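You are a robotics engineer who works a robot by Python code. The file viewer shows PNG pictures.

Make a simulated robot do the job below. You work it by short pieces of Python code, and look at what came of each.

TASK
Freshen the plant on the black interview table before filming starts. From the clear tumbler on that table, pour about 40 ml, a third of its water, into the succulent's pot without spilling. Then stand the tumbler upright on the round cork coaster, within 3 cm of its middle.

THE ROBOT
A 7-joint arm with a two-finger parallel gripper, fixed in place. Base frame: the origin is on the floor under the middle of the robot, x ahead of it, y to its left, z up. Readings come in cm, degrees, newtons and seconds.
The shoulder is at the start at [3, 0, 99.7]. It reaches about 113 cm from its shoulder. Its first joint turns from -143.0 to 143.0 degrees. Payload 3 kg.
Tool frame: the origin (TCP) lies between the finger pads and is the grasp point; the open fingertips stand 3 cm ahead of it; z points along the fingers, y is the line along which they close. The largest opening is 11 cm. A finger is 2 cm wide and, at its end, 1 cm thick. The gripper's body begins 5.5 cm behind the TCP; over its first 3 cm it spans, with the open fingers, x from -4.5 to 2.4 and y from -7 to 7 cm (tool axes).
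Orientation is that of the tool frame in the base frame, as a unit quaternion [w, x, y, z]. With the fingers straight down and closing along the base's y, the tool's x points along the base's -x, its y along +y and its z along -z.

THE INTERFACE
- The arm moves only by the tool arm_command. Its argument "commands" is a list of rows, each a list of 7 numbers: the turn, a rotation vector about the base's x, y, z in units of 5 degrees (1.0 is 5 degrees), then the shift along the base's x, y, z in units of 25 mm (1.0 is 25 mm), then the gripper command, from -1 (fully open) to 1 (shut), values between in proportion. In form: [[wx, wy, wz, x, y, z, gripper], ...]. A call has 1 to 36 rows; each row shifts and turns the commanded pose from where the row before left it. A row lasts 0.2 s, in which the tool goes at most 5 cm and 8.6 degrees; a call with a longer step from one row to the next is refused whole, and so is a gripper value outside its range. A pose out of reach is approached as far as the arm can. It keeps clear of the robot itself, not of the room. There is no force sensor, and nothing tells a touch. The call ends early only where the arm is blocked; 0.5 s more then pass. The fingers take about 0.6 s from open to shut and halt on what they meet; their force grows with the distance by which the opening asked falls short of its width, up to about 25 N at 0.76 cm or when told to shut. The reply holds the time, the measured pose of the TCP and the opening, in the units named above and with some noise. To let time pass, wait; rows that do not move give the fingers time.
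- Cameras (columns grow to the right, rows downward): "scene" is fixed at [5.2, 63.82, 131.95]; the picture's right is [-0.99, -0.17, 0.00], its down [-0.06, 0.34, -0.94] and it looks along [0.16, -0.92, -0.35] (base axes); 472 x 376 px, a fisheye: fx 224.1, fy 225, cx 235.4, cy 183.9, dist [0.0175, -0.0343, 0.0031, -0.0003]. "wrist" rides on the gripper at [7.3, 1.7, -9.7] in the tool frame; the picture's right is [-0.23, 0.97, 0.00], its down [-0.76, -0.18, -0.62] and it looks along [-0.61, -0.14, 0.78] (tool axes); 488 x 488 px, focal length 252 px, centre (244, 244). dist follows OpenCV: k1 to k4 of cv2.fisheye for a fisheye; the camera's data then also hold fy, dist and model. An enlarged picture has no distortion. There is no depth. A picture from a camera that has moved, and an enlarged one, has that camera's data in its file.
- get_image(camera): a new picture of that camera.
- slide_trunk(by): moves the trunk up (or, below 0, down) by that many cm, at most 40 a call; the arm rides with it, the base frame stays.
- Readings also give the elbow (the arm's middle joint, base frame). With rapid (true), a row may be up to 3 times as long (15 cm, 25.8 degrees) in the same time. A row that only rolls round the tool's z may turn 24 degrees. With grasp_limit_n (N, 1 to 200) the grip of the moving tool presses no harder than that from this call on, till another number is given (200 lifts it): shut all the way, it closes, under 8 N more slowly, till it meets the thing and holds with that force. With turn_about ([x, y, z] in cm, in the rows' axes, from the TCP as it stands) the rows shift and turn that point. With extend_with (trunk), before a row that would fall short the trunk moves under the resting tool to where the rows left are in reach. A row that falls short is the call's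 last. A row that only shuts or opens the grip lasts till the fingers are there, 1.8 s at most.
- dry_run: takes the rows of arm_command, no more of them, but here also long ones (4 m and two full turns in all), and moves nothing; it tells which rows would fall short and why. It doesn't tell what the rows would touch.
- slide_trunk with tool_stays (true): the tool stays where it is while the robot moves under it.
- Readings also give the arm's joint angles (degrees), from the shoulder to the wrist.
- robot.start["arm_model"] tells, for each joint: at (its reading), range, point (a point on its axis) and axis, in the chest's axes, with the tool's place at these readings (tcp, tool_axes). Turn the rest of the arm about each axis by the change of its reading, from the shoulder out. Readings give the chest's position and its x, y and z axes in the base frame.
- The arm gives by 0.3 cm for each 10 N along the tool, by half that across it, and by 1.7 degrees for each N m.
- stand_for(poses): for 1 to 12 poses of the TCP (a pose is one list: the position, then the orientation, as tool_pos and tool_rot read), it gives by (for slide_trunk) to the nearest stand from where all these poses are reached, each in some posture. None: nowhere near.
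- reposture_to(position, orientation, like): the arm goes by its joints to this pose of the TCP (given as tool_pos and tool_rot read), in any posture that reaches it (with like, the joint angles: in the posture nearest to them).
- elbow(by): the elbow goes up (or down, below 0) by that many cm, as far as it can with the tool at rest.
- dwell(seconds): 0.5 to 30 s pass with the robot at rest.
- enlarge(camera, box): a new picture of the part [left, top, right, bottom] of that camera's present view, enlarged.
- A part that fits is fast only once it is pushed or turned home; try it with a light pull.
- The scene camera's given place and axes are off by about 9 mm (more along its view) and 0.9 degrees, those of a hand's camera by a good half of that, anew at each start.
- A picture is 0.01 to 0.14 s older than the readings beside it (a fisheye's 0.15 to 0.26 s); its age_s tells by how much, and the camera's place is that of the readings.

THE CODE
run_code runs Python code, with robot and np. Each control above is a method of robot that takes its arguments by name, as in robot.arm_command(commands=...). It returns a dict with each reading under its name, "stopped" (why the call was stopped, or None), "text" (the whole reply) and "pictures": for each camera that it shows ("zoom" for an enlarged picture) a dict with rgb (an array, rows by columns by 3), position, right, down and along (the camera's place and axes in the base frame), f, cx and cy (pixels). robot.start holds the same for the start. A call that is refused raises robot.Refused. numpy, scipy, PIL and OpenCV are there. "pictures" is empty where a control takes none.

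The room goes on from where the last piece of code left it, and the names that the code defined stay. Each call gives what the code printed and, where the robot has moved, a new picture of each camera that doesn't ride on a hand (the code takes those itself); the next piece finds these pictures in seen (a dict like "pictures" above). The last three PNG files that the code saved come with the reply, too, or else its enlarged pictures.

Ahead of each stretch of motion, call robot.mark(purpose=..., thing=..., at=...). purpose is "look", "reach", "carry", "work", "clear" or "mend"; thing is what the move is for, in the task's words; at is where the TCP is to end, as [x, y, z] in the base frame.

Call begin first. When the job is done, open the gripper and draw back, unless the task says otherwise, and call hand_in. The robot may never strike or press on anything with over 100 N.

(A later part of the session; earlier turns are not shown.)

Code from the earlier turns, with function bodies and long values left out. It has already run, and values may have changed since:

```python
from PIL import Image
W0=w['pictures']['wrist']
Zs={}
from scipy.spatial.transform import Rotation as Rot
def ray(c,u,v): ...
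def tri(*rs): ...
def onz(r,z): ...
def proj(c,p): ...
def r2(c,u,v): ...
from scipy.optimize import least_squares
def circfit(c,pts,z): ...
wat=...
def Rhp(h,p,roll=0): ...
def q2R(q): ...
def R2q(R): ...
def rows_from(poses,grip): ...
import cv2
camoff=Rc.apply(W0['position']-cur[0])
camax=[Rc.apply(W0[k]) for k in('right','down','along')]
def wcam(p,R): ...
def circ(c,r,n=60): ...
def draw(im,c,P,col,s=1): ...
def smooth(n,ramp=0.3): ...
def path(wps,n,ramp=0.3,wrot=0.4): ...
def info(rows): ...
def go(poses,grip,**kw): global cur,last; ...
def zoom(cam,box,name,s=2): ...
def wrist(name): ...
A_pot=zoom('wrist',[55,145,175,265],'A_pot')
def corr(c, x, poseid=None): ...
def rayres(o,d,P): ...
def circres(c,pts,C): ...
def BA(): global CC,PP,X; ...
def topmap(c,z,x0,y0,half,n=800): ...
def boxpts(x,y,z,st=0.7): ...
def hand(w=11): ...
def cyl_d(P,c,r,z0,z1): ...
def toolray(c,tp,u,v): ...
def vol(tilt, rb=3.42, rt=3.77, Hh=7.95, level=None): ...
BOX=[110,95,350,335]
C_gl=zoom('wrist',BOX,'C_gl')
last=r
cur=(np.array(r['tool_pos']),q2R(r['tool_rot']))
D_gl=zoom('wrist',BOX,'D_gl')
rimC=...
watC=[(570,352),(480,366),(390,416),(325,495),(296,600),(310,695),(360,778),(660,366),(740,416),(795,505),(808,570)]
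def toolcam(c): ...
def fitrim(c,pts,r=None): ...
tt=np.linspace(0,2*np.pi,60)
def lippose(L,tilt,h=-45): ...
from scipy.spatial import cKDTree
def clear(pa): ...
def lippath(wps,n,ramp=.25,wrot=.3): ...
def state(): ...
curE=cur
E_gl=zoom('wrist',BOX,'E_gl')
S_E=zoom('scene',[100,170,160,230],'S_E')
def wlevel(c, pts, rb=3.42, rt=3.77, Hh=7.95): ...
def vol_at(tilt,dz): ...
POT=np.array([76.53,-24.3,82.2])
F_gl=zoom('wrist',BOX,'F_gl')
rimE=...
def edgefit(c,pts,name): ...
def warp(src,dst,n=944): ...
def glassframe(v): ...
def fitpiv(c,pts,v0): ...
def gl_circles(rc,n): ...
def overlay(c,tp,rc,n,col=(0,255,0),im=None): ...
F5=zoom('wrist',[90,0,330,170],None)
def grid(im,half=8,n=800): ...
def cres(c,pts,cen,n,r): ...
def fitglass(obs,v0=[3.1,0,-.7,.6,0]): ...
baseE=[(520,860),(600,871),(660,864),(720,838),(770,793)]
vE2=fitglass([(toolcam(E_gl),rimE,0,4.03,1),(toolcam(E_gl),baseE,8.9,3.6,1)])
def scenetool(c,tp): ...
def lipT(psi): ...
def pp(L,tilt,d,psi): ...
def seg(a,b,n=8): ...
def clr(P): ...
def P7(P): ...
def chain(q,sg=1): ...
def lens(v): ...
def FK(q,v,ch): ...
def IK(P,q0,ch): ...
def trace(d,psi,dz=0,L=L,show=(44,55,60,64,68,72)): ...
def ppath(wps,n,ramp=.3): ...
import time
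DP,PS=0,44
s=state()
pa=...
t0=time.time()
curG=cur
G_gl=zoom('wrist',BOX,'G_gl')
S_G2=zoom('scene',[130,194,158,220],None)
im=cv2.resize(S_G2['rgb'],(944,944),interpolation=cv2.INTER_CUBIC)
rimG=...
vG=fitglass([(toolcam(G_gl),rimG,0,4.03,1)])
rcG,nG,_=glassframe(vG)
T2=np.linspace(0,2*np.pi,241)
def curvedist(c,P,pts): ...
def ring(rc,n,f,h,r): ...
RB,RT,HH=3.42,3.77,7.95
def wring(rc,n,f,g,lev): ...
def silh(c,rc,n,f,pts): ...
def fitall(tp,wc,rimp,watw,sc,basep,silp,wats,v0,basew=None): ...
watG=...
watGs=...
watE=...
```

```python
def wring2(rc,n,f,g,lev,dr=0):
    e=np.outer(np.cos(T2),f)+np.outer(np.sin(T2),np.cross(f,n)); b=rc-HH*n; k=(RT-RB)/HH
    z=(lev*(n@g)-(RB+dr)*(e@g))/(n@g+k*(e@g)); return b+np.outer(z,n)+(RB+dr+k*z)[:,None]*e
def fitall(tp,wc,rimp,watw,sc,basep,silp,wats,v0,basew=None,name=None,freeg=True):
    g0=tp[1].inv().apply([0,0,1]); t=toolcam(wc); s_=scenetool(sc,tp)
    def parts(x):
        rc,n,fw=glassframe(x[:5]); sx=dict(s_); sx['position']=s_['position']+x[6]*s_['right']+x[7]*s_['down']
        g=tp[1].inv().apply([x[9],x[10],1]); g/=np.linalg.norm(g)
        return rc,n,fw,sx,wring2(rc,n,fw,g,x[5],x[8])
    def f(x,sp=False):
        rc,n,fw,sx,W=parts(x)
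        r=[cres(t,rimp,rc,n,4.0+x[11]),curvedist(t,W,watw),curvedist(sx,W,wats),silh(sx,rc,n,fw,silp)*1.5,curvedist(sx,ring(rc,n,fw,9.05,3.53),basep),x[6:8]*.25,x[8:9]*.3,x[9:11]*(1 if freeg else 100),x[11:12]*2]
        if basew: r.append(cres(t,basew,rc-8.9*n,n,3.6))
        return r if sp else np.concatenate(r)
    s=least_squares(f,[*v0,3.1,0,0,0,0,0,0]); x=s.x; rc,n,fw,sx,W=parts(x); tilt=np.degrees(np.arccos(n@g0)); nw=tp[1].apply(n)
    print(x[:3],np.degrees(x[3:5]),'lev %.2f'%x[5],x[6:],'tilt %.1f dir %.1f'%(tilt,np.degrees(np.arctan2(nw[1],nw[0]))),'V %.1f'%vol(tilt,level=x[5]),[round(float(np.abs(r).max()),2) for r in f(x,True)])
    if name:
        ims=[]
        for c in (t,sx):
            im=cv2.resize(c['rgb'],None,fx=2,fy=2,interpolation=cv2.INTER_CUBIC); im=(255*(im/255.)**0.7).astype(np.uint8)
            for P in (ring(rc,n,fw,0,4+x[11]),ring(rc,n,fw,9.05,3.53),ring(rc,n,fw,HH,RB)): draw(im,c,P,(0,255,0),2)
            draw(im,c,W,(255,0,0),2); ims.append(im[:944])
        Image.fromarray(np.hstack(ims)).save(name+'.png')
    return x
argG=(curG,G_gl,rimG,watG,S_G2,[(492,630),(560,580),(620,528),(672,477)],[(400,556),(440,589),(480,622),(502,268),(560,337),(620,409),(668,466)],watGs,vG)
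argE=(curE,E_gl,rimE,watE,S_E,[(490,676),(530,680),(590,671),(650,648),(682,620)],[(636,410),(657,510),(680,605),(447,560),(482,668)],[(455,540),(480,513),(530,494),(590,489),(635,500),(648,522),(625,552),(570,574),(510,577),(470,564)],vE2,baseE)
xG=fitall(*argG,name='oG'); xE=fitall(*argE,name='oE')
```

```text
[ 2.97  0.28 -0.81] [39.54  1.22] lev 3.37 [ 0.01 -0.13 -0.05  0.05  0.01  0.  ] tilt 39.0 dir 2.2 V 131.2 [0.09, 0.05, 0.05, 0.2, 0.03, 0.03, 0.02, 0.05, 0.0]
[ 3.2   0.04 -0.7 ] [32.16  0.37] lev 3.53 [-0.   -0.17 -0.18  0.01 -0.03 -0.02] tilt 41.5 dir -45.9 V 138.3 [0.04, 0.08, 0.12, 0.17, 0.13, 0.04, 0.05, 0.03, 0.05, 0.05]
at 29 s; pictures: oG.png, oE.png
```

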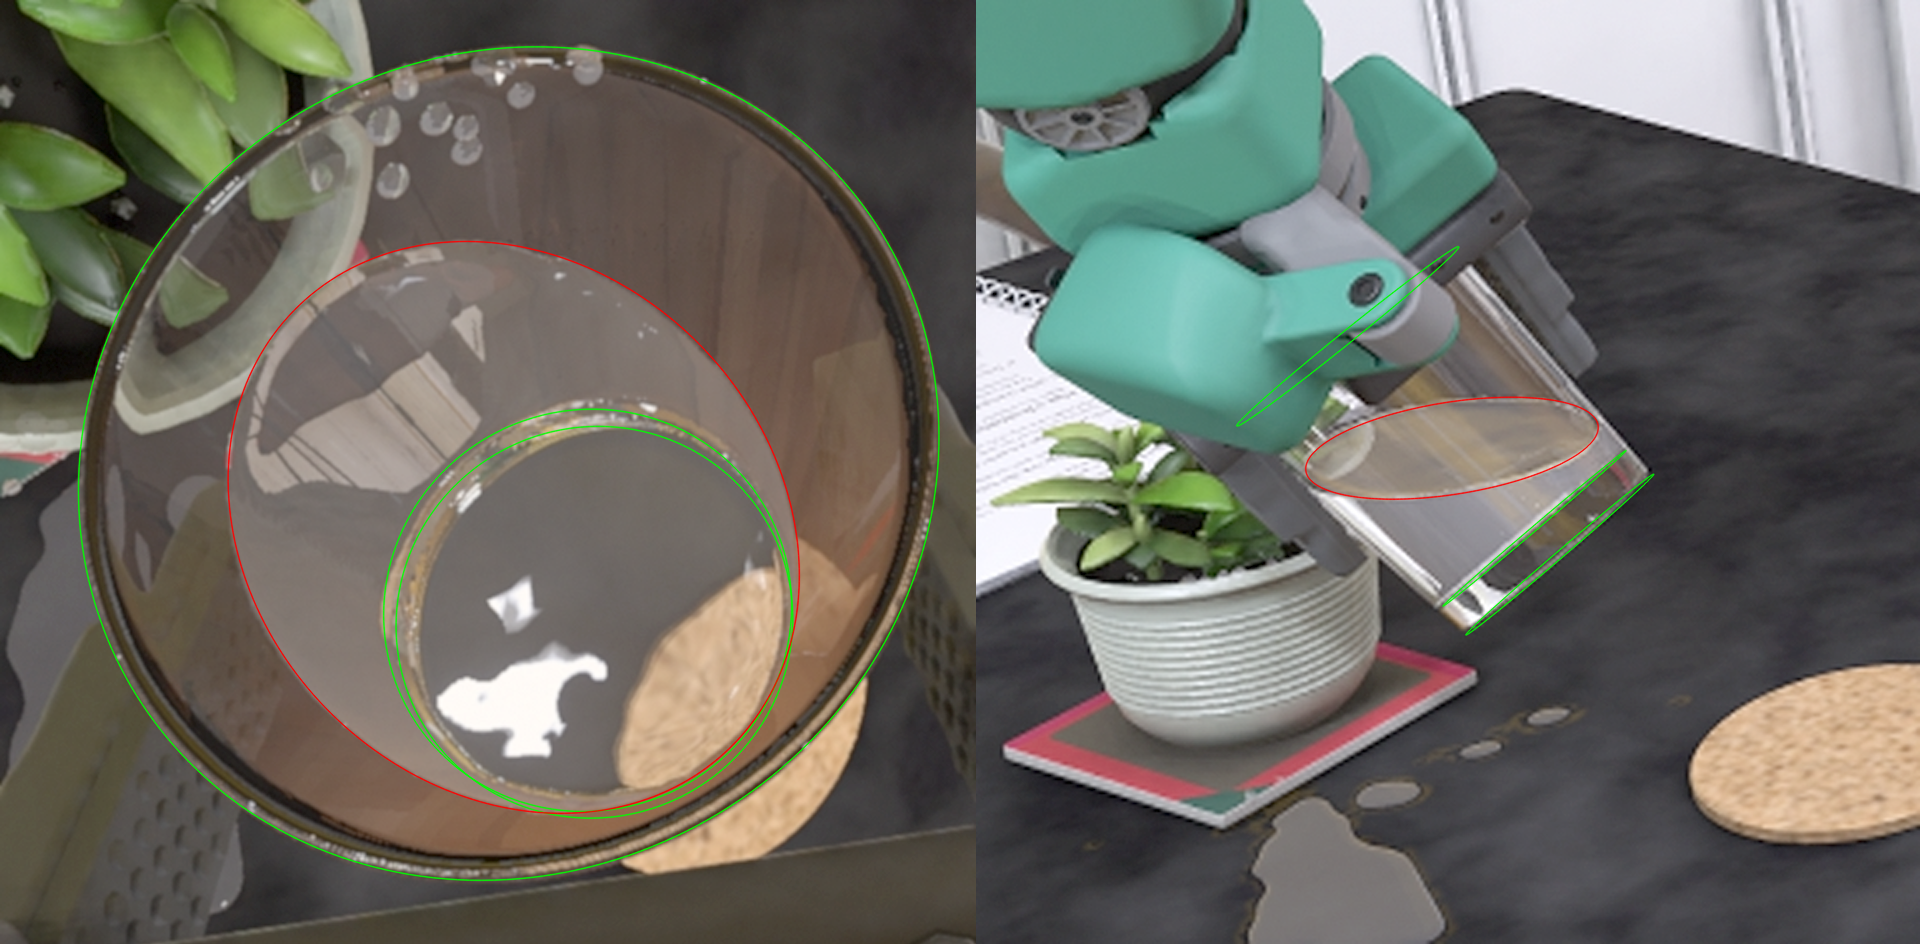

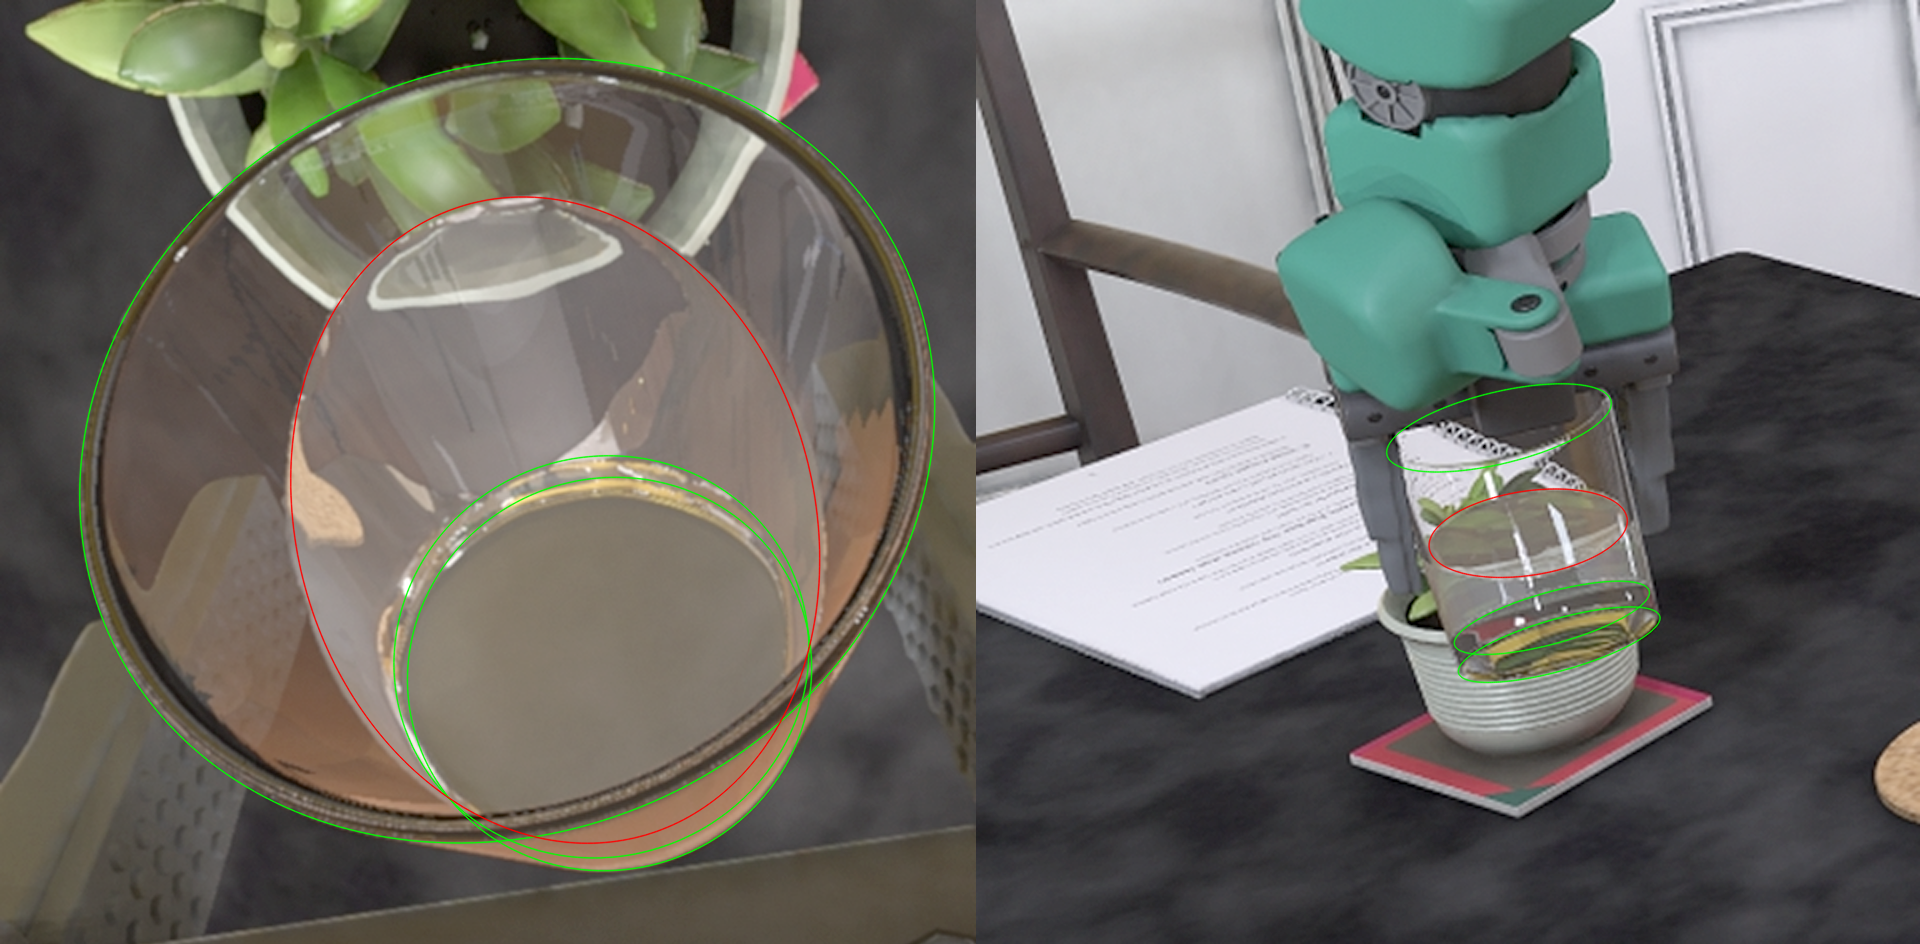

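```python
G_pot=zoom('wrist',[0,0,210,210],'G_pot')
Image.fromarray(F5['rgb']).resize((976,976),Image.LANCZOS).save('F5.png')
```

```text
at 29 s; pictures: G_pot.png, F5.png
```

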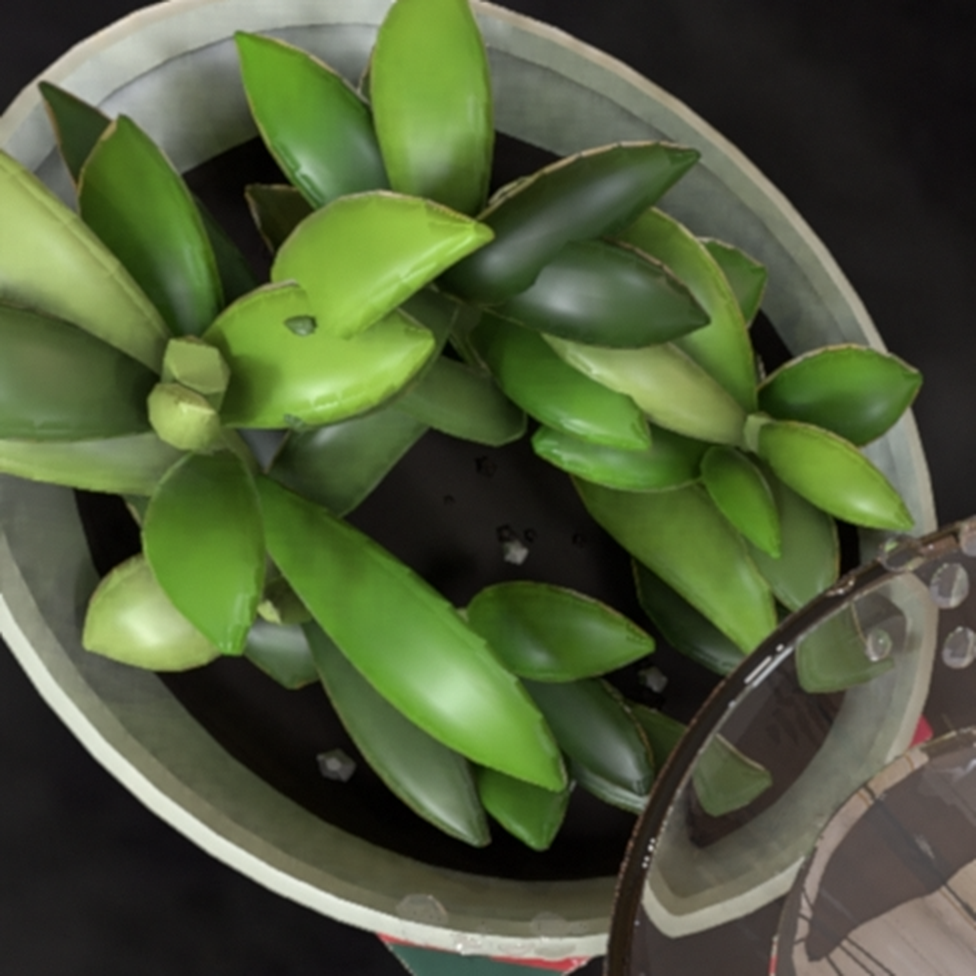

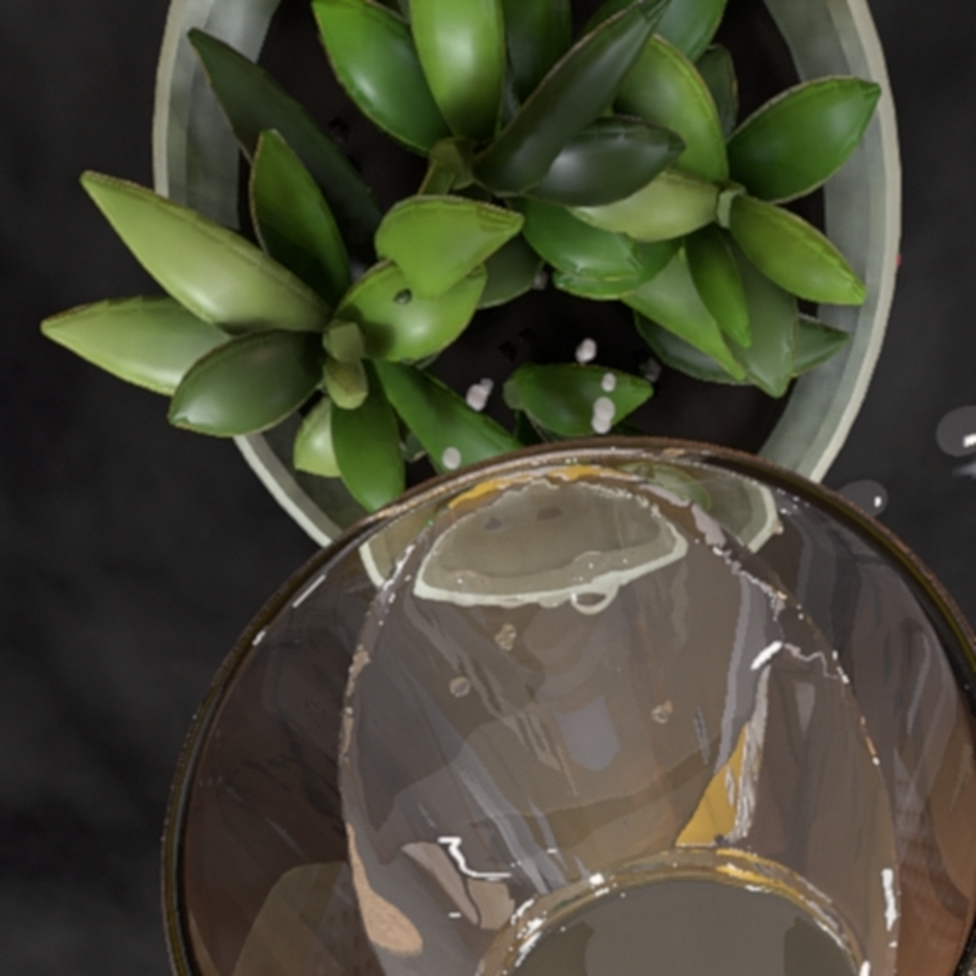

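```python
cG=corr(G_pot,X[:12]); cA=corr(A_pot,X); c5=corr(F5,X[:12])
print('pot',circfit(cG,[(0,118),(70,48),(180,0),(490,2),(620,50),(760,160),(870,320),(930,480),(600,958),(480,958),(330,917),(180,832),(70,735),(0,632)],82.15))
LV2=[]
for nm,g_,a_,f_ in [('top1',(492,233),(350,535),(522,220)),('top2',(433,340),(430,525),(486,272)),('big',(563,790),(643,353),None),('bigarch',(440,690),(620,450),None),('small',(654,645),(533,320),(653,387)),('sl',(237,654),(663,548),None),('r1',(910,528),(298,246),(864,300)),('r2',(921,377),(222,253),(879,88)),('r3',(777,556),(392,310),(746,345)),('r4',(650,447),(398,398),None),('dk',(710,320),(310,403),(684,145)),('dk2',(699,155),(234,445),None),('pale',(548,338),(395,465),(570,208)),('peb',(515,550),None,(540,278))]:
    rs=[r2(c,*q) for c,q in ((cG,g_),(cA,a_),(c5,f_)) if q]; p,e=tri(*rs); print(nm,p-POT,np.round(e,2)); LV2.append(p)
def simpour(tl,Cd=.6,h0=.03,V=115.,dt=.01,tail=1.5,lag=.08):
    ts=np.arange(len(tl))*.2; th=tl[0]; out=[]; V0=V; TT=np.arange(30,80,.5); VS=np.array([vol(t) for t in TT]); AR=np.array([(vol_at(t,.5)-vol(t))/.5 for t in TT])
    for t in np.arange(0,ts[-1]+tail,dt):
        th+=(np.interp(t,ts,tl)-th)*dt/lag
        h=max(0,(V-np.interp(th,TT,VS))/np.interp(th,TT,AR)-h0); Q=Cd*103*h*h; V-=Q*dt; out.append((t,th,Q))
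    o=np.array(out); return V0-V,o[:,2].max(),(o[:,2]*(o[:,2]<15)).sum()*dt,o
for tl in ([39,46,54,61.5,64,66,67.5,68,60,52,44,40],[39,46,54,62,66,68,68,60,52,44,40],[39,46,54,62,67,69,68,60,52,44,40],[39,46,54,62,65,67,68,67,59,51,44,40]):
    print(tl,[np.round(simpour(tl,Cd,h0)[:3],1) for Cd,h0 in ((.4,.1),(.6,.03),(.8,0),(1.5,0))])
```

```text
pot (array([ 76.42, -24.42,   5.04]), np.float64(0.08252823904855067))
top1 [ 0.23 -0.93  4.77] [0.1  0.11 0.04]
top2 [ 0.37 -0.25  3.73] [0.1  0.08 0.04]
big [-2.43  2.06  1.97] [0.05 0.05]
bigarch [-1.15  2.07  2.76] [0.08 0.08]
small [-2.05  0.05  1.01] [0.1  0.08 0.06]
sl [0.09 2.93 3.13] [0.1 0.1]
r1 [-3.32 -2.24  3.36] [0.08 0.05 0.05]
r2 [-2.43 -3.82  2.41] [0.1  0.06 0.06]
r3 [-2.53 -1.16  2.95] [0.09 0.07 0.05]
r4 [-1.26 -0.94  3.26] [0.03 0.03]
dk [-0.86 -2.26  3.22] [0.11 0.11 0.06]
dk2 [-0.35 -2.78  4.27] [0.03 0.03]
pale [-0.06 -1.13  3.01] [0.05 0.09 0.08]
peb [-0.11 -0.01 -1.36] [0.03 0.03]
[39, 46, 54, 61.5, 64, 66, 67.5, 68, 60, 52, 44, 40] [array([22.6, 31.1,  2.3]), array([31. , 40.2,  1.7]), array([36.4, 47.1,  1.2]), array([44.7, 61.8,  1. ])]
[39, 46, 54, 62, 66, 68, 68, 60, 52, 44, 40] [array([21.1, 38.1,  1.9]), array([29.3, 51.6,  1.5]), array([34.9, 61.4,  1.2]), array([43.7, 82.7,  0.9])]
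[39, 46, 54, 62, 67, 69, 68, 60, 52, 44, 40] [array([22.8, 43.7,  1.8]), array([31.4, 58.7,  1.5]), array([37. , 70.4,  1.2]), array([46.1, 94.7,  1. ])]
[39, 46, 54, 62, 65, 67, 68, 67, 59, 51, 44, 40] [array([23.4, 33.3,  2.2]), array([31.9, 45.1,  1.4]), array([37.4, 53.2,  1.3]), array([45.7, 71.4,  1. ])]
at 29 s; pictures: none, as the robot has not moved
```

```python
aG=39.4; RC=np.array([3.03,.15,-.85]); UP=np.array([np.cos(np.radians(aG)),0,-np.sin(np.radians(aG))]); FW=np.cross(UP,[0,1,0]); LIP=RC+3.85*FW
GL=np.vstack([RC-h*UP+(4.02-h*.052)*(np.outer(np.cos(tt),FW)+np.outer(np.sin(tt),[0,1,0])) for h in np.linspace(0,9.1,25)])
POT=np.array([76.48,-24.36,82.2])
ex=np.vstack([seg([1.25,1.7,1.6],[-1.15,2.07,2.76]),seg([-1.15,2.07,2.76],[-2.4,2.1,1.95]),seg([1,1.2,1.6],[-1.1,1.5,2.6]),seg([-1.6,-2.2,2.6],[-3.3,-2.2,3.3]),seg([-1.4,-2.1,2.6],[-2.5,-1.16,2.95]),seg([-1.4,-2.1,2.6],[0,-1.1,3.1]),seg([0,-1.3,2.4],[-1.26,-.94,3.26]),seg([.37,-.25,3.8],[1.5,1.4,3.7]),seg([.8,.6,4.3],[.28,-.9,4.75]),seg([.15,3,3.13],[1.4,2,2.8]),seg([.8,-1,3],[-.35,-2.8,4.27]),seg([1.5,2,3],[4.8,3.3,2.5]),seg([-2.05,.05,1],[-.5,.8,.5])])+POT
OBS=np.vstack([LV2,ex,circ(POT,5.05),circ(POT-[0,0,3],4.5),circ(POT-[0,0,6],3.5)]); KD=cKDTree(OBS)
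print('now',clr(cur),cur[0]+cur[1].apply(lipT(44))-POT,np.degrees(np.arccos(cur[1].apply(UP)[2])))
for d,psi in [(0,44),(5,45),(8,50),(12,50),(12,58)]:
    for Lr in ([-2.2,.5,4.3],[-1.9,.45,4.6],[-2.5,.5,4.1]):
        print(d,psi,Lr,[clr(pp(POT+Lr,t,d,psi))[:2] for t in (46,54,62,68)])
    L=POT+[-2.2,.5,4.2]
    print(robot.dry_run(commands=rows_from([cur]+[pp(L,t,d,psi) for t in (46,54,62,66,68,70,72,74,76,78)],1))['text'][:130])
    ch=np.array(last['chest position']); q=np.array(last['joint angles'])
    for t in range(40,74,2):
        q,*e=IK(pp(L,t,d,psi),q,ch)
        if t in (46,54,62,68,72): print('  ',t,q.round(0),np.round(e,1))
```

```text
now [1.36 1.15 5.07] [-3.02  0.7   4.65] 39.9973898432958
0 44 [-2.2, 0.5, 4.3] [array([0.73, 0.88]), array([0.88, 1.36]), array([1.03, 1.9 ]), array([1.14, 2.3 ])]
0 44 [-1.9, 0.45, 4.6] [array([0.73, 1.13]), array([0.91, 1.51]), array([1.12, 2.02]), array([1.28, 2.43])]
0 44 [-2.5, 0.5, 4.1] [array([0.76, 0.84]), array([0.87, 1.38]), array([0.98, 1.9 ]), array([1.07, 2.3 ])]
every row is in reach
   46 [  -2.   25.    7.   12.  -42.   21. -139.] [0. 0.]
   54 [  -1.   26.    5.    8.  -37.   26. -149.] [0. 0.]
   62 [   2.   29.    2.    4.  -35.   31. -158.] [0. 0.]
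   68 [   6.   34.   -2.   -4.  -38.   38. -169.] [0. 0.]
   72 [   8.   34.   -3.   -5.  -40.   39. -172.] [0.5 2.4]
5 45 [-2.2, 0.5, 4.3] [array([0.54, 0.87]), array([0.7 , 1.32]), array([0.88, 1.85]), array([1.02, 2.27])]
5 45 [-1.9, 0.45, 4.6] [array([0.52, 1.08]), array([0.73, 1.49]), array([0.98, 1.97]), array([1.16, 2.38])]
5 45 [-2.5, 0.5, 4.1] [array([0.59, 0.84]), array([0.71, 1.33]), array([0.84, 1.88]), array([0.95, 2.29])]
would fall short: row 8 (row 8: joint 7 at its end (1 is at the shoulder); short by 0.3 cm and 2.0 degrees; no clear posture reach
   46 [  -2.   24.    7.   13.  -45.   20. -140.] [0. 0.]
   54 [  -1.   26.    5.   10.  -40.   24. -150.] [0. 0.]
   62 [   0.   28.    3.    6.  -37.   29. -159.] [0. 0.]
   68 [   3.   31.    1.    1.  -38.   34. -167.] [0. 0.]
   72 [  10.   33.   -5.   -3.  -41.   38. -172.] [0.1 0.7]
8 50 [-2.2, 0.5, 4.3] [array([0.46, 0.64]), array([0.63, 1.06]), array([0.81, 1.55]), array([0.95, 1.97])]
8 50 [-1.9, 0.45, 4.6] [array([0.46, 0.84]), array([0.65, 1.29]), array([0.9 , 1.71]), array([1.09, 2.1 ])]
8 50 [-2.5, 0.5, 4.1] [array([0.52, 0.55]), array([0.66, 1.02]), array([0.79, 1.56]), array([0.89, 1.98])]
every row is in reach
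   46 [  -3.   24.    7.   13.  -49.   20. -135.] [0. 0.]
   54 [  -2.   26.    5.   10.  -44.   24. -146.] [0. 0.]
   62 [  -1.   28.    3.    6.  -42.   28. -155.] [0. 0.]
   68 [   1.   30.    1.    3.  -42.   32. -163.] [0. 0.]
   72 [   3.   33.   -1.   -2.  -44.   36. -171.] [0. 0.]
12 50 [-2.2, 0.5, 4.3] [array([0.33, 0.69]), array([0.47, 1.05]), array([0.68, 1.58]), array([0.86, 1.98])]
12 50 [-1.9, 0.45, 4.6] [array([0.27, 0.88]), array([0.49, 1.26]), array([0.78, 1.72]), array([0.98, 2.12])]
12 50 [-2.5, 0.5, 4.1] [array([0.37, 0.55]), array([0.51, 1.04]), array([0.66, 1.59]), array([0.79, 1.99])]
would fall short: row 10 (row 10: joint 7 at its end (1 is at the shoulder); short by 0.4 cm and 2.0 degrees; the last pose is in 
   46 [  -2.   24.    7.   14.  -52.   18. -136.] [0. 0.]
   54 [  -2.   25.    6.   12.  -47.   22. -146.] [0. 0.]
   62 [  -1.   27.    4.    8.  -44.   27. -156.] [0. 0.]
   68 [  -0.   29.    2.    5.  -43.   30. -163.] [0. 0.]
   72 [   1.   31.    1.    2.  -44.   33. -168.] [0. 0.]
12 58 [-2.2, 0.5, 4.3] [array([0.28, 0.42]), array([0.46, 0.77]), array([0.7 , 1.21]), array([0.87, 1.6 ])]
12 58 [-1.9, 0.45, 4.6] [array([0.23, 0.56]), array([0.51, 0.99]), array([0.77, 1.45]), array([0.96, 1.8 ])]
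12 58 [-2.5, 0.5, 4.1] [array([0.34, 0.28]), array([0.48, 0.62]), array([0.67, 1.17]), array([0.81, 1.57])]
every row is in reach
   46 [  -3.   25.    6.   13.  -54.   20. -128.] [0. 0.]
   54 [  -3.   26.    5.   10.  -50.   24. -139.] [0. 0.]
   62 [  -2.   28.    3.    7.  -48.   28. -149.] [0. 0.]
   68 [  -1.   30.    2.    4.  -48.   31. -157.] [0. 0.]
   72 [   0.   32.    0.    1.  -50.   34. -163.] [0. 0.]
at 29 s; pictures: scene
```

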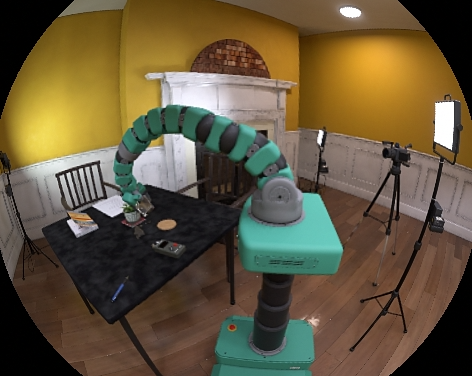

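```python
LPo=np.array([-2.1,.4,4.55])
prof=[(42.5,4,47,[-2.9,.65,4.7]),(47.5,7,49.5,[-2.6,.55,4.7]),(55,8,50,[-2.2,.45,4.65]),(62.5,8,50,LPo),(65.3,8,50,LPo),(67,8,50,LPo),(68.5,8,50,LPo),(69.7,8,50,LPo),(70,8,50,LPo),(62,8,50,LPo),(53.7,8,50,[-2.2,.45,4.7]),(45.7,8,50,[-2.6,.55,5.0]),(40,7,49,[-3.1,.65,5.3]),(37.5,6,48,[-3.4,.7,5.5])]
for off in (0,-1,-2):
    tl=[40+off]+[p[0]+off for p in prof]
    print(off,[np.round(simpour(tl,Cd,h0)[:3],1) for Cd,h0 in ((.4,.1),(.6,.03),(.8,0),(1.5,0))])
# the first pour under the same model
for Cd,h0 in ((.4,.1),(.6,.03),(.8,0),(1.5,0)):
    a=np.r_[42,43.2,45.5,48,50,51.3,np.linspace(52.1,59.2,13),[59.5]*12]; sl=np.clip((np.arange(len(a))-6)/22,0,1)*4.4
    print('first',Cd,np.round(simpour(list(a-sl)+[54,50,46,42],Cd,h0,V=122.5)[:2],1))
pa=[cur]+[pp(POT+np.array(L_),t,d,psi) for t,d,psi,L_ in prof]
print([clr(P)[:2] for P in pa]); rows=rows_from(pa,1); info(rows); print(robot.dry_run(commands=rows)['text'])
```

```text
0 [array([32.4, 34.1,  2. ]), array([41.7, 44.1,  1.5]), array([47.4, 52.9,  1.4]), array([55.4, 72. ,  1. ])]
-1 [array([28.6, 31.1,  2.3]), array([37.6, 39.8,  1.6]), array([43.2, 47.3,  1.3]), array([51.2, 64.7,  1.1])]
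-2 [array([24.9, 28.4,  2.7]), array([33.5, 36.2,  1.9]), array([38.9, 42.4,  1.4]), array([46.8, 57.5,  1.1])]
first 0.4 [4.  2.7]
first 0.6 [8.1 4.9]
first 0.8 [10.8  6.4]
first 1.5 [13.5  8.3]
[array([1.36, 1.15]), array([1.23, 1.21]), array([0.99, 1.22]), array([0.85, 1.42]), array([0.93, 1.75]), array([1.02, 1.94]), array([1.07, 2.06]), array([1.11, 2.16]), array([1.14, 2.25]), array([1.15, 2.27]), array([0.91, 1.72]), array([0.85, 1.4 ]), array([1.1 , 1.39]), array([1.55, 1.58]), array([1.86, 1.81])]
14 rows max turn 8.299999999999986 max shift 0.8863187583989522
every row is in reach
at 29 s; pictures: scene
```

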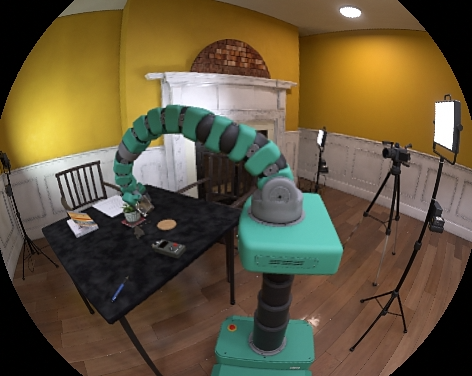

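```python
prof=[(42.5,4,47,[-2.9,.65,4.7]),(47.5,7,49.5,[-2.6,.55,4.7]),(55.3,8,50,[-2.2,.45,4.65]),(63.2,8,50,LPo),(66,8,50,LPo),(67.8,8,50,LPo),(69.3,8,50,LPo),(70.3,8,50,LPo),(70.5,8,50,LPo),(62.3,8,50,LPo),(54,8,50,[-2.2,.45,4.7]),(46,8,50,[-2.6,.55,5.0]),(40,7,49,[-3.1,.65,5.3]),(37.5,6,48,[-3.4,.7,5.5])]
pa=[cur]+[pp(POT+np.array(L_),t,d,psi) for t,d,psi,L_ in prof]
robot.mark(purpose='work',thing="pour about 40 ml from the tumbler into the succulent's pot",at=[float(v) for v in pa[-1][0]])
r=go(pa,1)
if np.degrees(np.arccos(cur[1].apply(UP)[2]))>45:
    print('ended early, tipping back'); go(path([cur,pa[-1]],6,ramp=.1),1)
curH=cur
WH=wrist('wH'); H_gl=zoom('wrist',BOX,'H_gl'); S_H=zoom('scene',[112,192,172,252],'S_H')
```

```text
14 rows max turn 8.300000000000002 max shift 0.9116432298366582
time: 32.8
tool_pos: [67.56, -23.39, 88.19]
tool_rot: [0.273, 0.923, -0.244, 0.117]
width: 7.66
joint angles: [3.8, 21.2, 3.2, 17.7, -52.6, 15.7, -122.5]
elbow: [50.29, -6.15, 125.38]
joints allow a turn about the tool's z of: [320.0, -50.0]
trunk travel left (down, up): [-37.9, 11.1]
chest position: [0.1, -0.03, 107.1]
chest axes: [[1.0, 0.0, -0.0011], [0.0, 1.0, 0.0001], [0.0011, -0.0001, 1.0]]
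err [-0.05 -0.2  -0.02] [0.51 0.12 0.08]
at 36 s; pictures: scene, wH.png, H_gl.png, S_H.png
```

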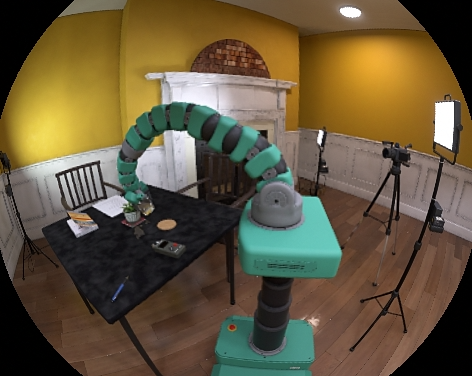

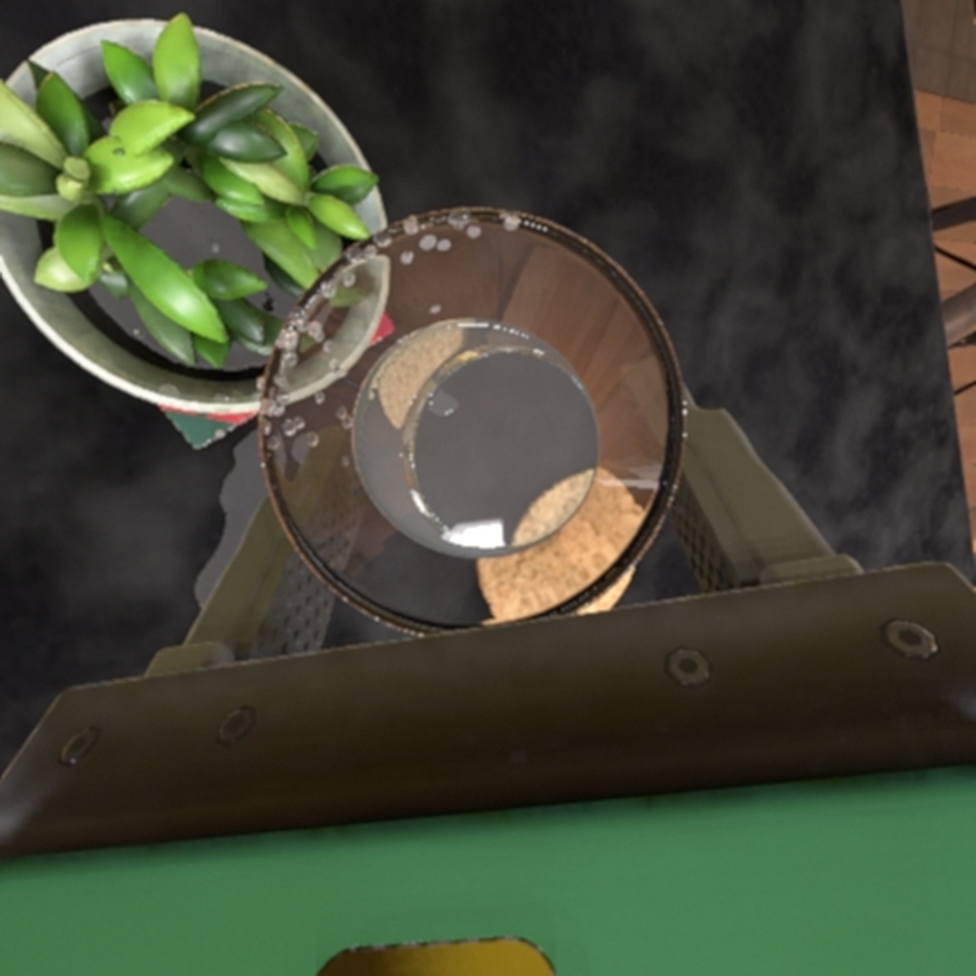

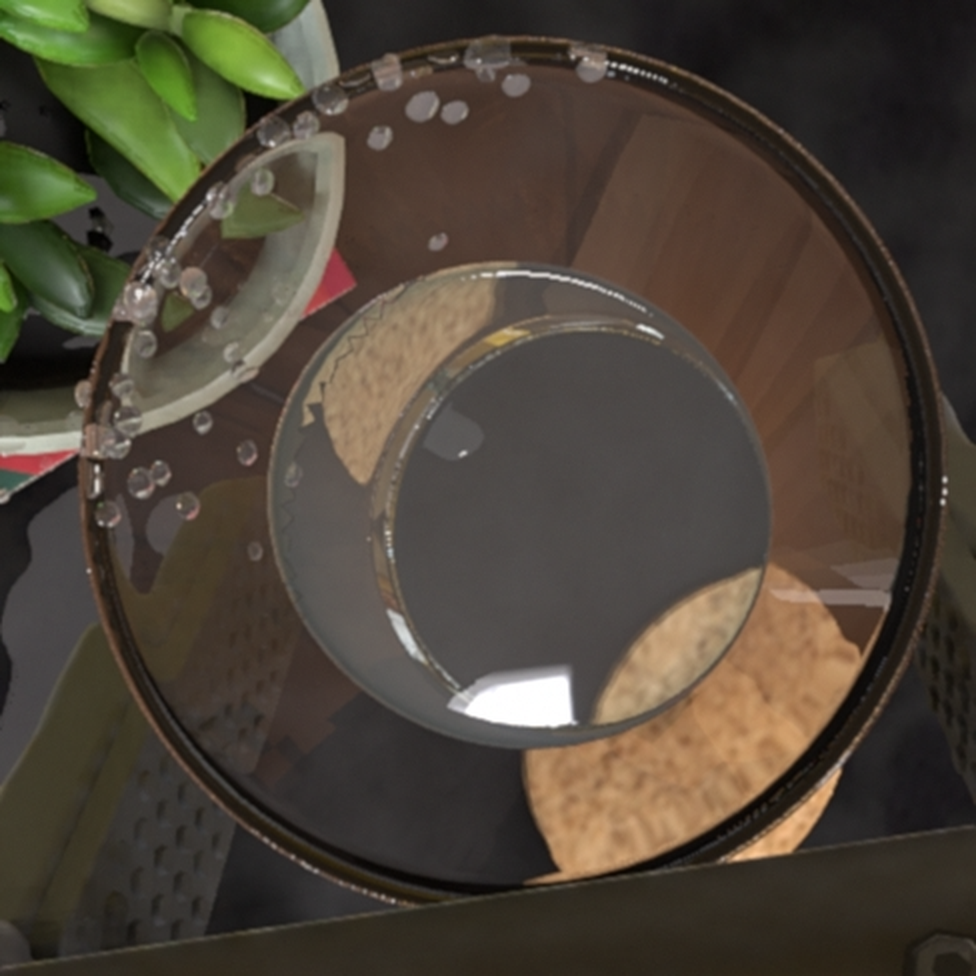

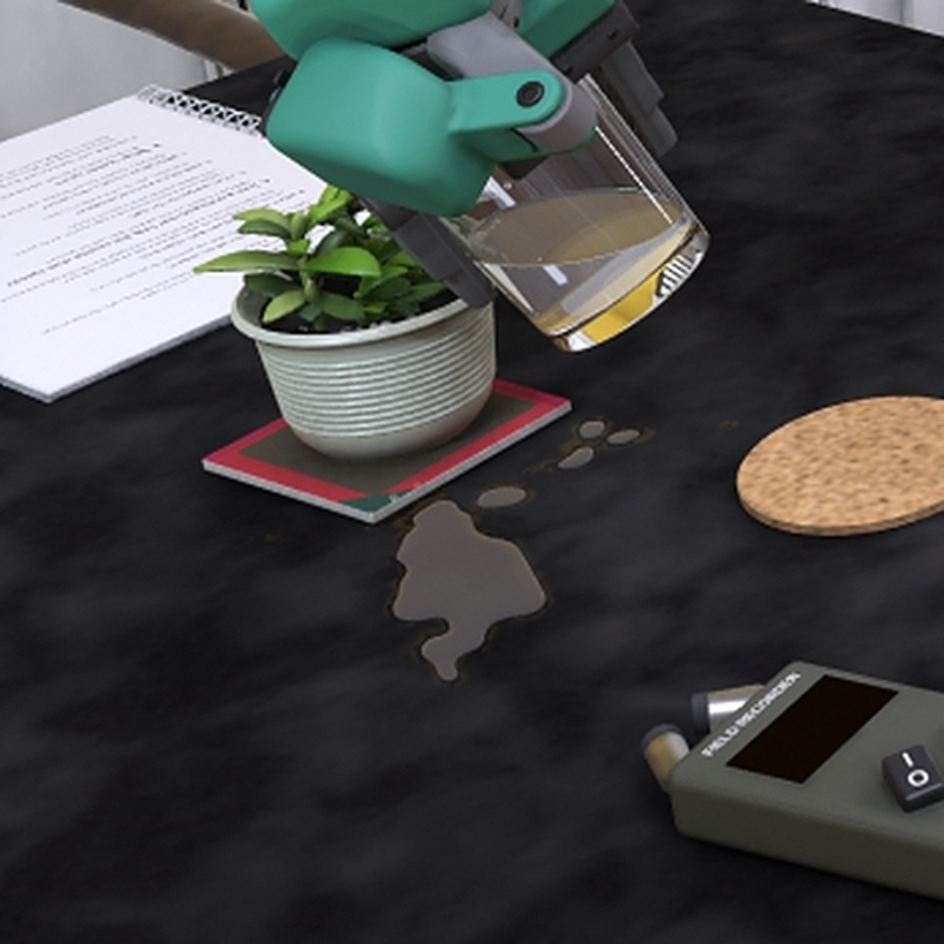

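```python
S_H2=zoom('scene',[134,196,158,220],None)
im=cv2.resize(S_H2['rgb'],(944,944),interpolation=cv2.INTER_CUBIC); Image.fromarray((255*(im/255.)**0.75).astype(np.uint8)).save('S_H2.png')
H_gl2=zoom('wrist',BOX,None)
im=cv2.resize(H_gl2['rgb'],(976,976),interpolation=cv2.INTER_CUBIC); Image.fromarray((255*(im/255.)**0.6).astype(np.uint8)).save('H2.png')
print(H_gl2['position'],H_gl['position'],wcam(*cur)['position'])
```

```text
[ 72.01 -22.03  99.58] [ 72.02 -22.03  99.58] [ 72.16 -21.93  99.52]
at 37 s; pictures: S_H2.png, H2.png
```

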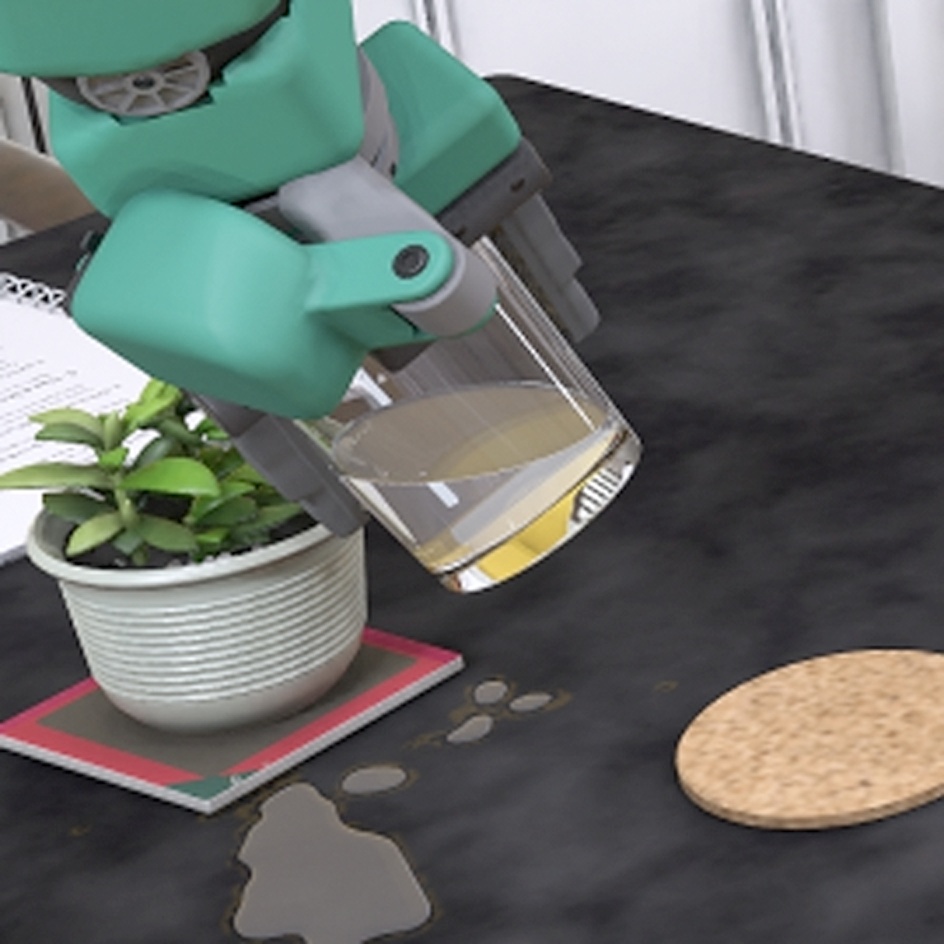

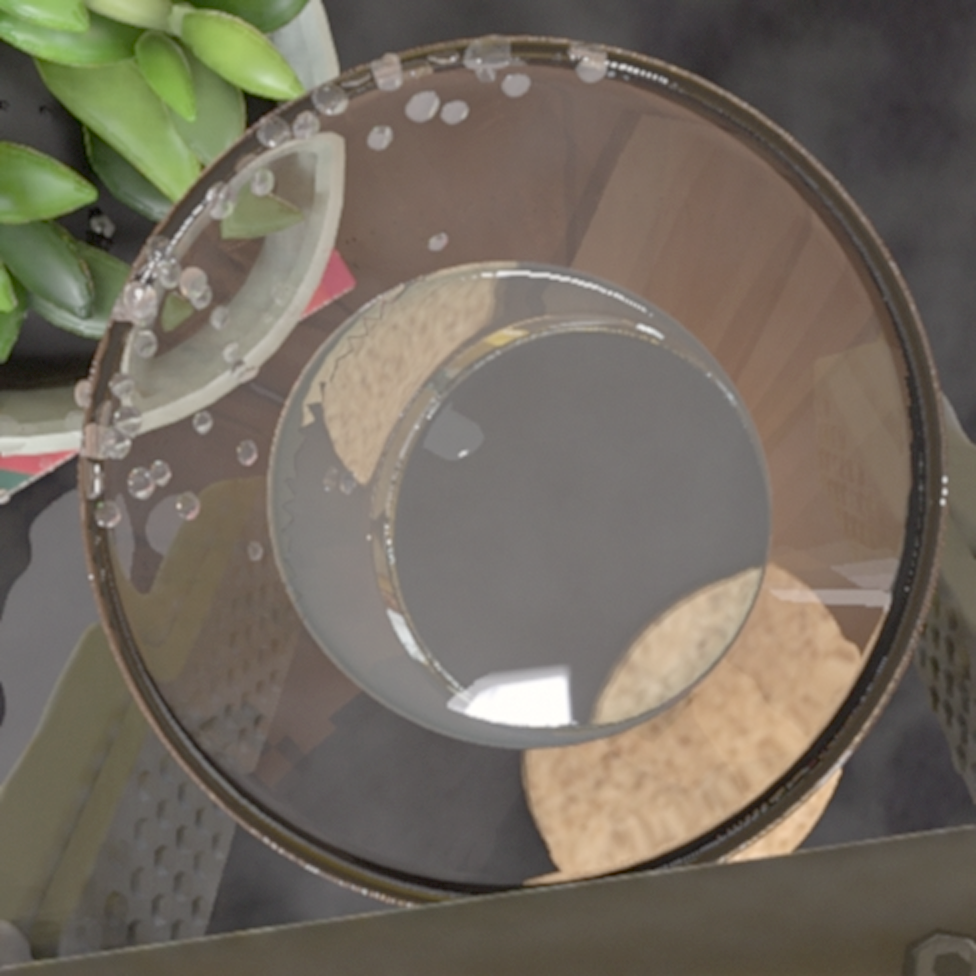

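```python
print(camoff,np.array(camax))
CA=np.array([W0[k] for k in('right','down','along')]); 
def toolfrom(c):
    M=np.array([c[k] for k in('right','down','along')]).T@np.array(camax); R=Rot.from_matrix(M); return c['position']-R.apply(camoff),R
for c in (G_gl,E_gl,F_gl,H_gl2):
    p,R=toolfrom(c); print(p-c['tool'][0],np.degrees((R*c['tool'][1].inv()).as_rotvec()))
curH=toolfrom(H_gl2); H_gl2['tool']=curH; cur=curH
rimH=[(520,35),(430,44),(350,70),(240,148),(150,255),(95,370),(78,490),(92,610),(145,725),(230,820),(330,882),(400,902),(740,852),(830,775),(900,680),(938,570),(948,470),(933,360),(893,255),(820,155),(730,86),(630,46)]
watH=[(500,262),(420,274),(350,314),(295,385),(268,475),(277,570),(320,650),(390,710),(470,742),(550,748),(640,724),(715,670),(760,595),(772,510),(755,425),(710,350),(640,293),(570,266)]
watHs=[(330,457),(345,430),(390,404),(450,387),(510,380),(570,386),(606,402),(612,418),(590,440),(530,466),(460,481),(400,484),(350,477)]
argH=(curH,H_gl2,rimH,watH,S_H2,[(462,592),(500,585),(550,556),(600,513),(632,475),(641,447)],[(372,517),(405,550),(440,584),(492,245),(560,335),(600,388),(636,436)],watHs,[2.6,.2,-1.1,.82,0])
xH=fitall(*argH,name='oH'); xH2=fitall(*argH,freeg=False); _=fitall(*argG,freeg=False); _=fitall(*argE,freeg=False)
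```

```text
[ 7.32  1.63 -9.77] [[-0.23  0.97  0.  ]
 [-0.76 -0.18 -0.62]
 [-0.61 -0.14  0.78]]
[-0.13 -0.29 -0.02] [ 0.    0.05 -0.03]
[ 0.01 -0.05 -0.1 ] [-0.02  0.12  0.04]
[ 0.06 -0.24  0.05] [0.   0.12 0.06]
[-0.14 -0.17  0.06] [-0.3  -0.06  0.13]
[ 2.54  0.04 -1.29] [53.01  1.91] lev 2.36 [ 0.17 -0.15 -0.01 -0.01  0.01  0.04] tilt 28.1 dir 24.7 V 90.3 [0.07, 0.05, 0.15, 0.07, 0.07, 0.04, 0.0, 0.01, 0.07]
[ 2.52  0.03 -1.25] [53.09  1.96] lev 2.36 [ 0.18 -0.12  0.01 -0.    0.    0.05] tilt 28.1 dir 24.8 V 90.1 [0.08, 0.06, 0.15, 0.08, 0.08, 0.05, 0.0, 0.01, 0.09]
[ 3.01  0.32 -1.  ] [40.4  1.1] lev 3.31 [-0.04 -0.25 -0.14  0.    0.   -0.07] tilt 38.5 dir 3.3 V 128.8 [0.1, 0.11, 0.26, 0.18, 0.04, 0.06, 0.04, 0.05, 0.15]
[ 3.22  0.04 -0.81] [32.71  0.28] lev 3.55 [-0.02 -0.27 -0.24  0.   -0.   -0.06] tilt 40.9 dir -45.8 V 138.8 [0.06, 0.13, 0.13, 0.17, 0.14, 0.07, 0.07, 0.03, 0.12, 0.05]
at 37 s; pictures: oH.png
```

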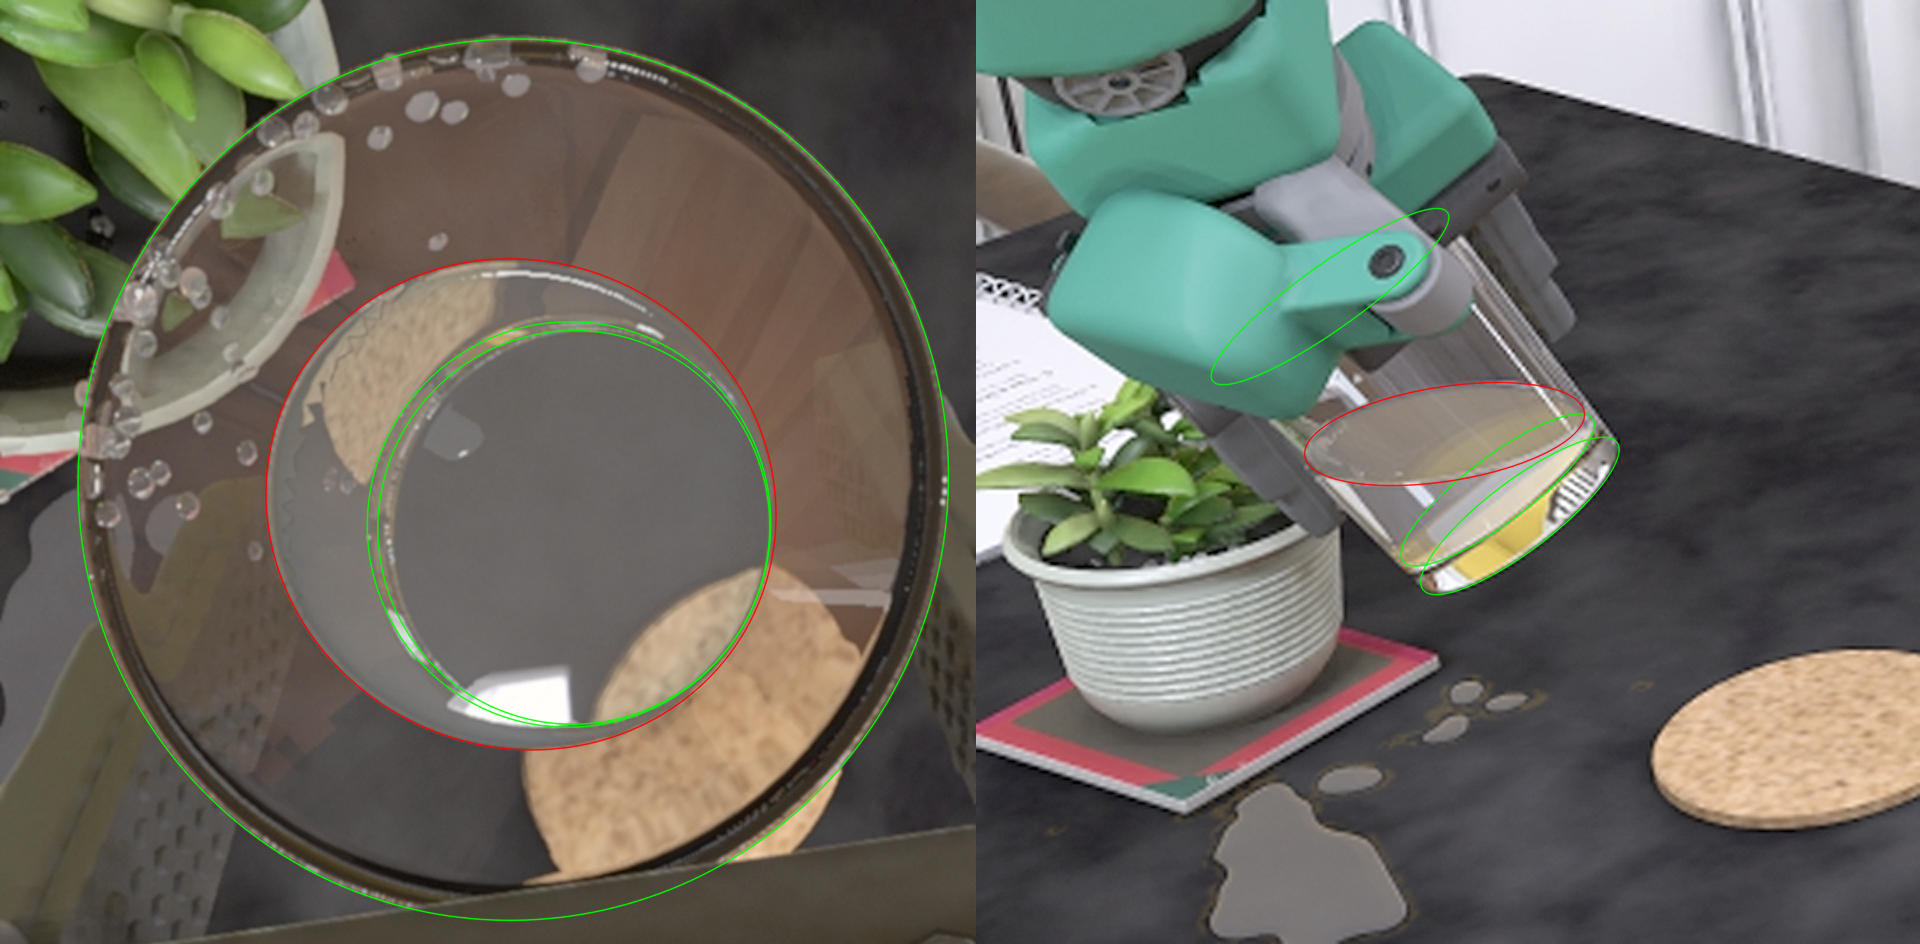

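```python
S_0=Zs['glass']
print('initial, upright (wrist before the grip + first scene picture)')
tpC=toolfrom(C_gl); C_gl['tool']=tpC
argC=(tpC,C_gl,rimC,watC,S_0,[(430,710),(470,713),(530,705),(600,681),(660,651),(705,614)],[(275,410),(330,538),(395,680),(670,285),(700,420),(728,560)],wat,[3.03,-.13,-.62,.56,0])
xC=fitall(*argC,freeg=False,name='oC')
H3=zoom('wrist',[165,150,255,240],'H3')
Image.fromarray(np.hstack([cv2.resize(D_gl['rgb'][160:340,140:320],(900,900),interpolation=cv2.INTER_CUBIC),cv2.resize(G_gl['rgb'][105:285,100:280],(900,900),interpolation=cv2.INTER_CUBIC)])).save('cmp.png')
```

```text
initial, upright (wrist before the grip + first scene picture)
[ 3.08 -0.29 -0.69] [32.55  0.5 ] lev 3.28 [-0.01 -0.11  0.   -0.    0.    0.02] tilt 1.0 dir 167.6 V 125.7 [0.04, 0.04, 0.21, 0.13, 0.1, 0.03, 0.0, 0.01, 0.03]
at 37 s; pictures: oC.png, H3.png, cmp.png
```

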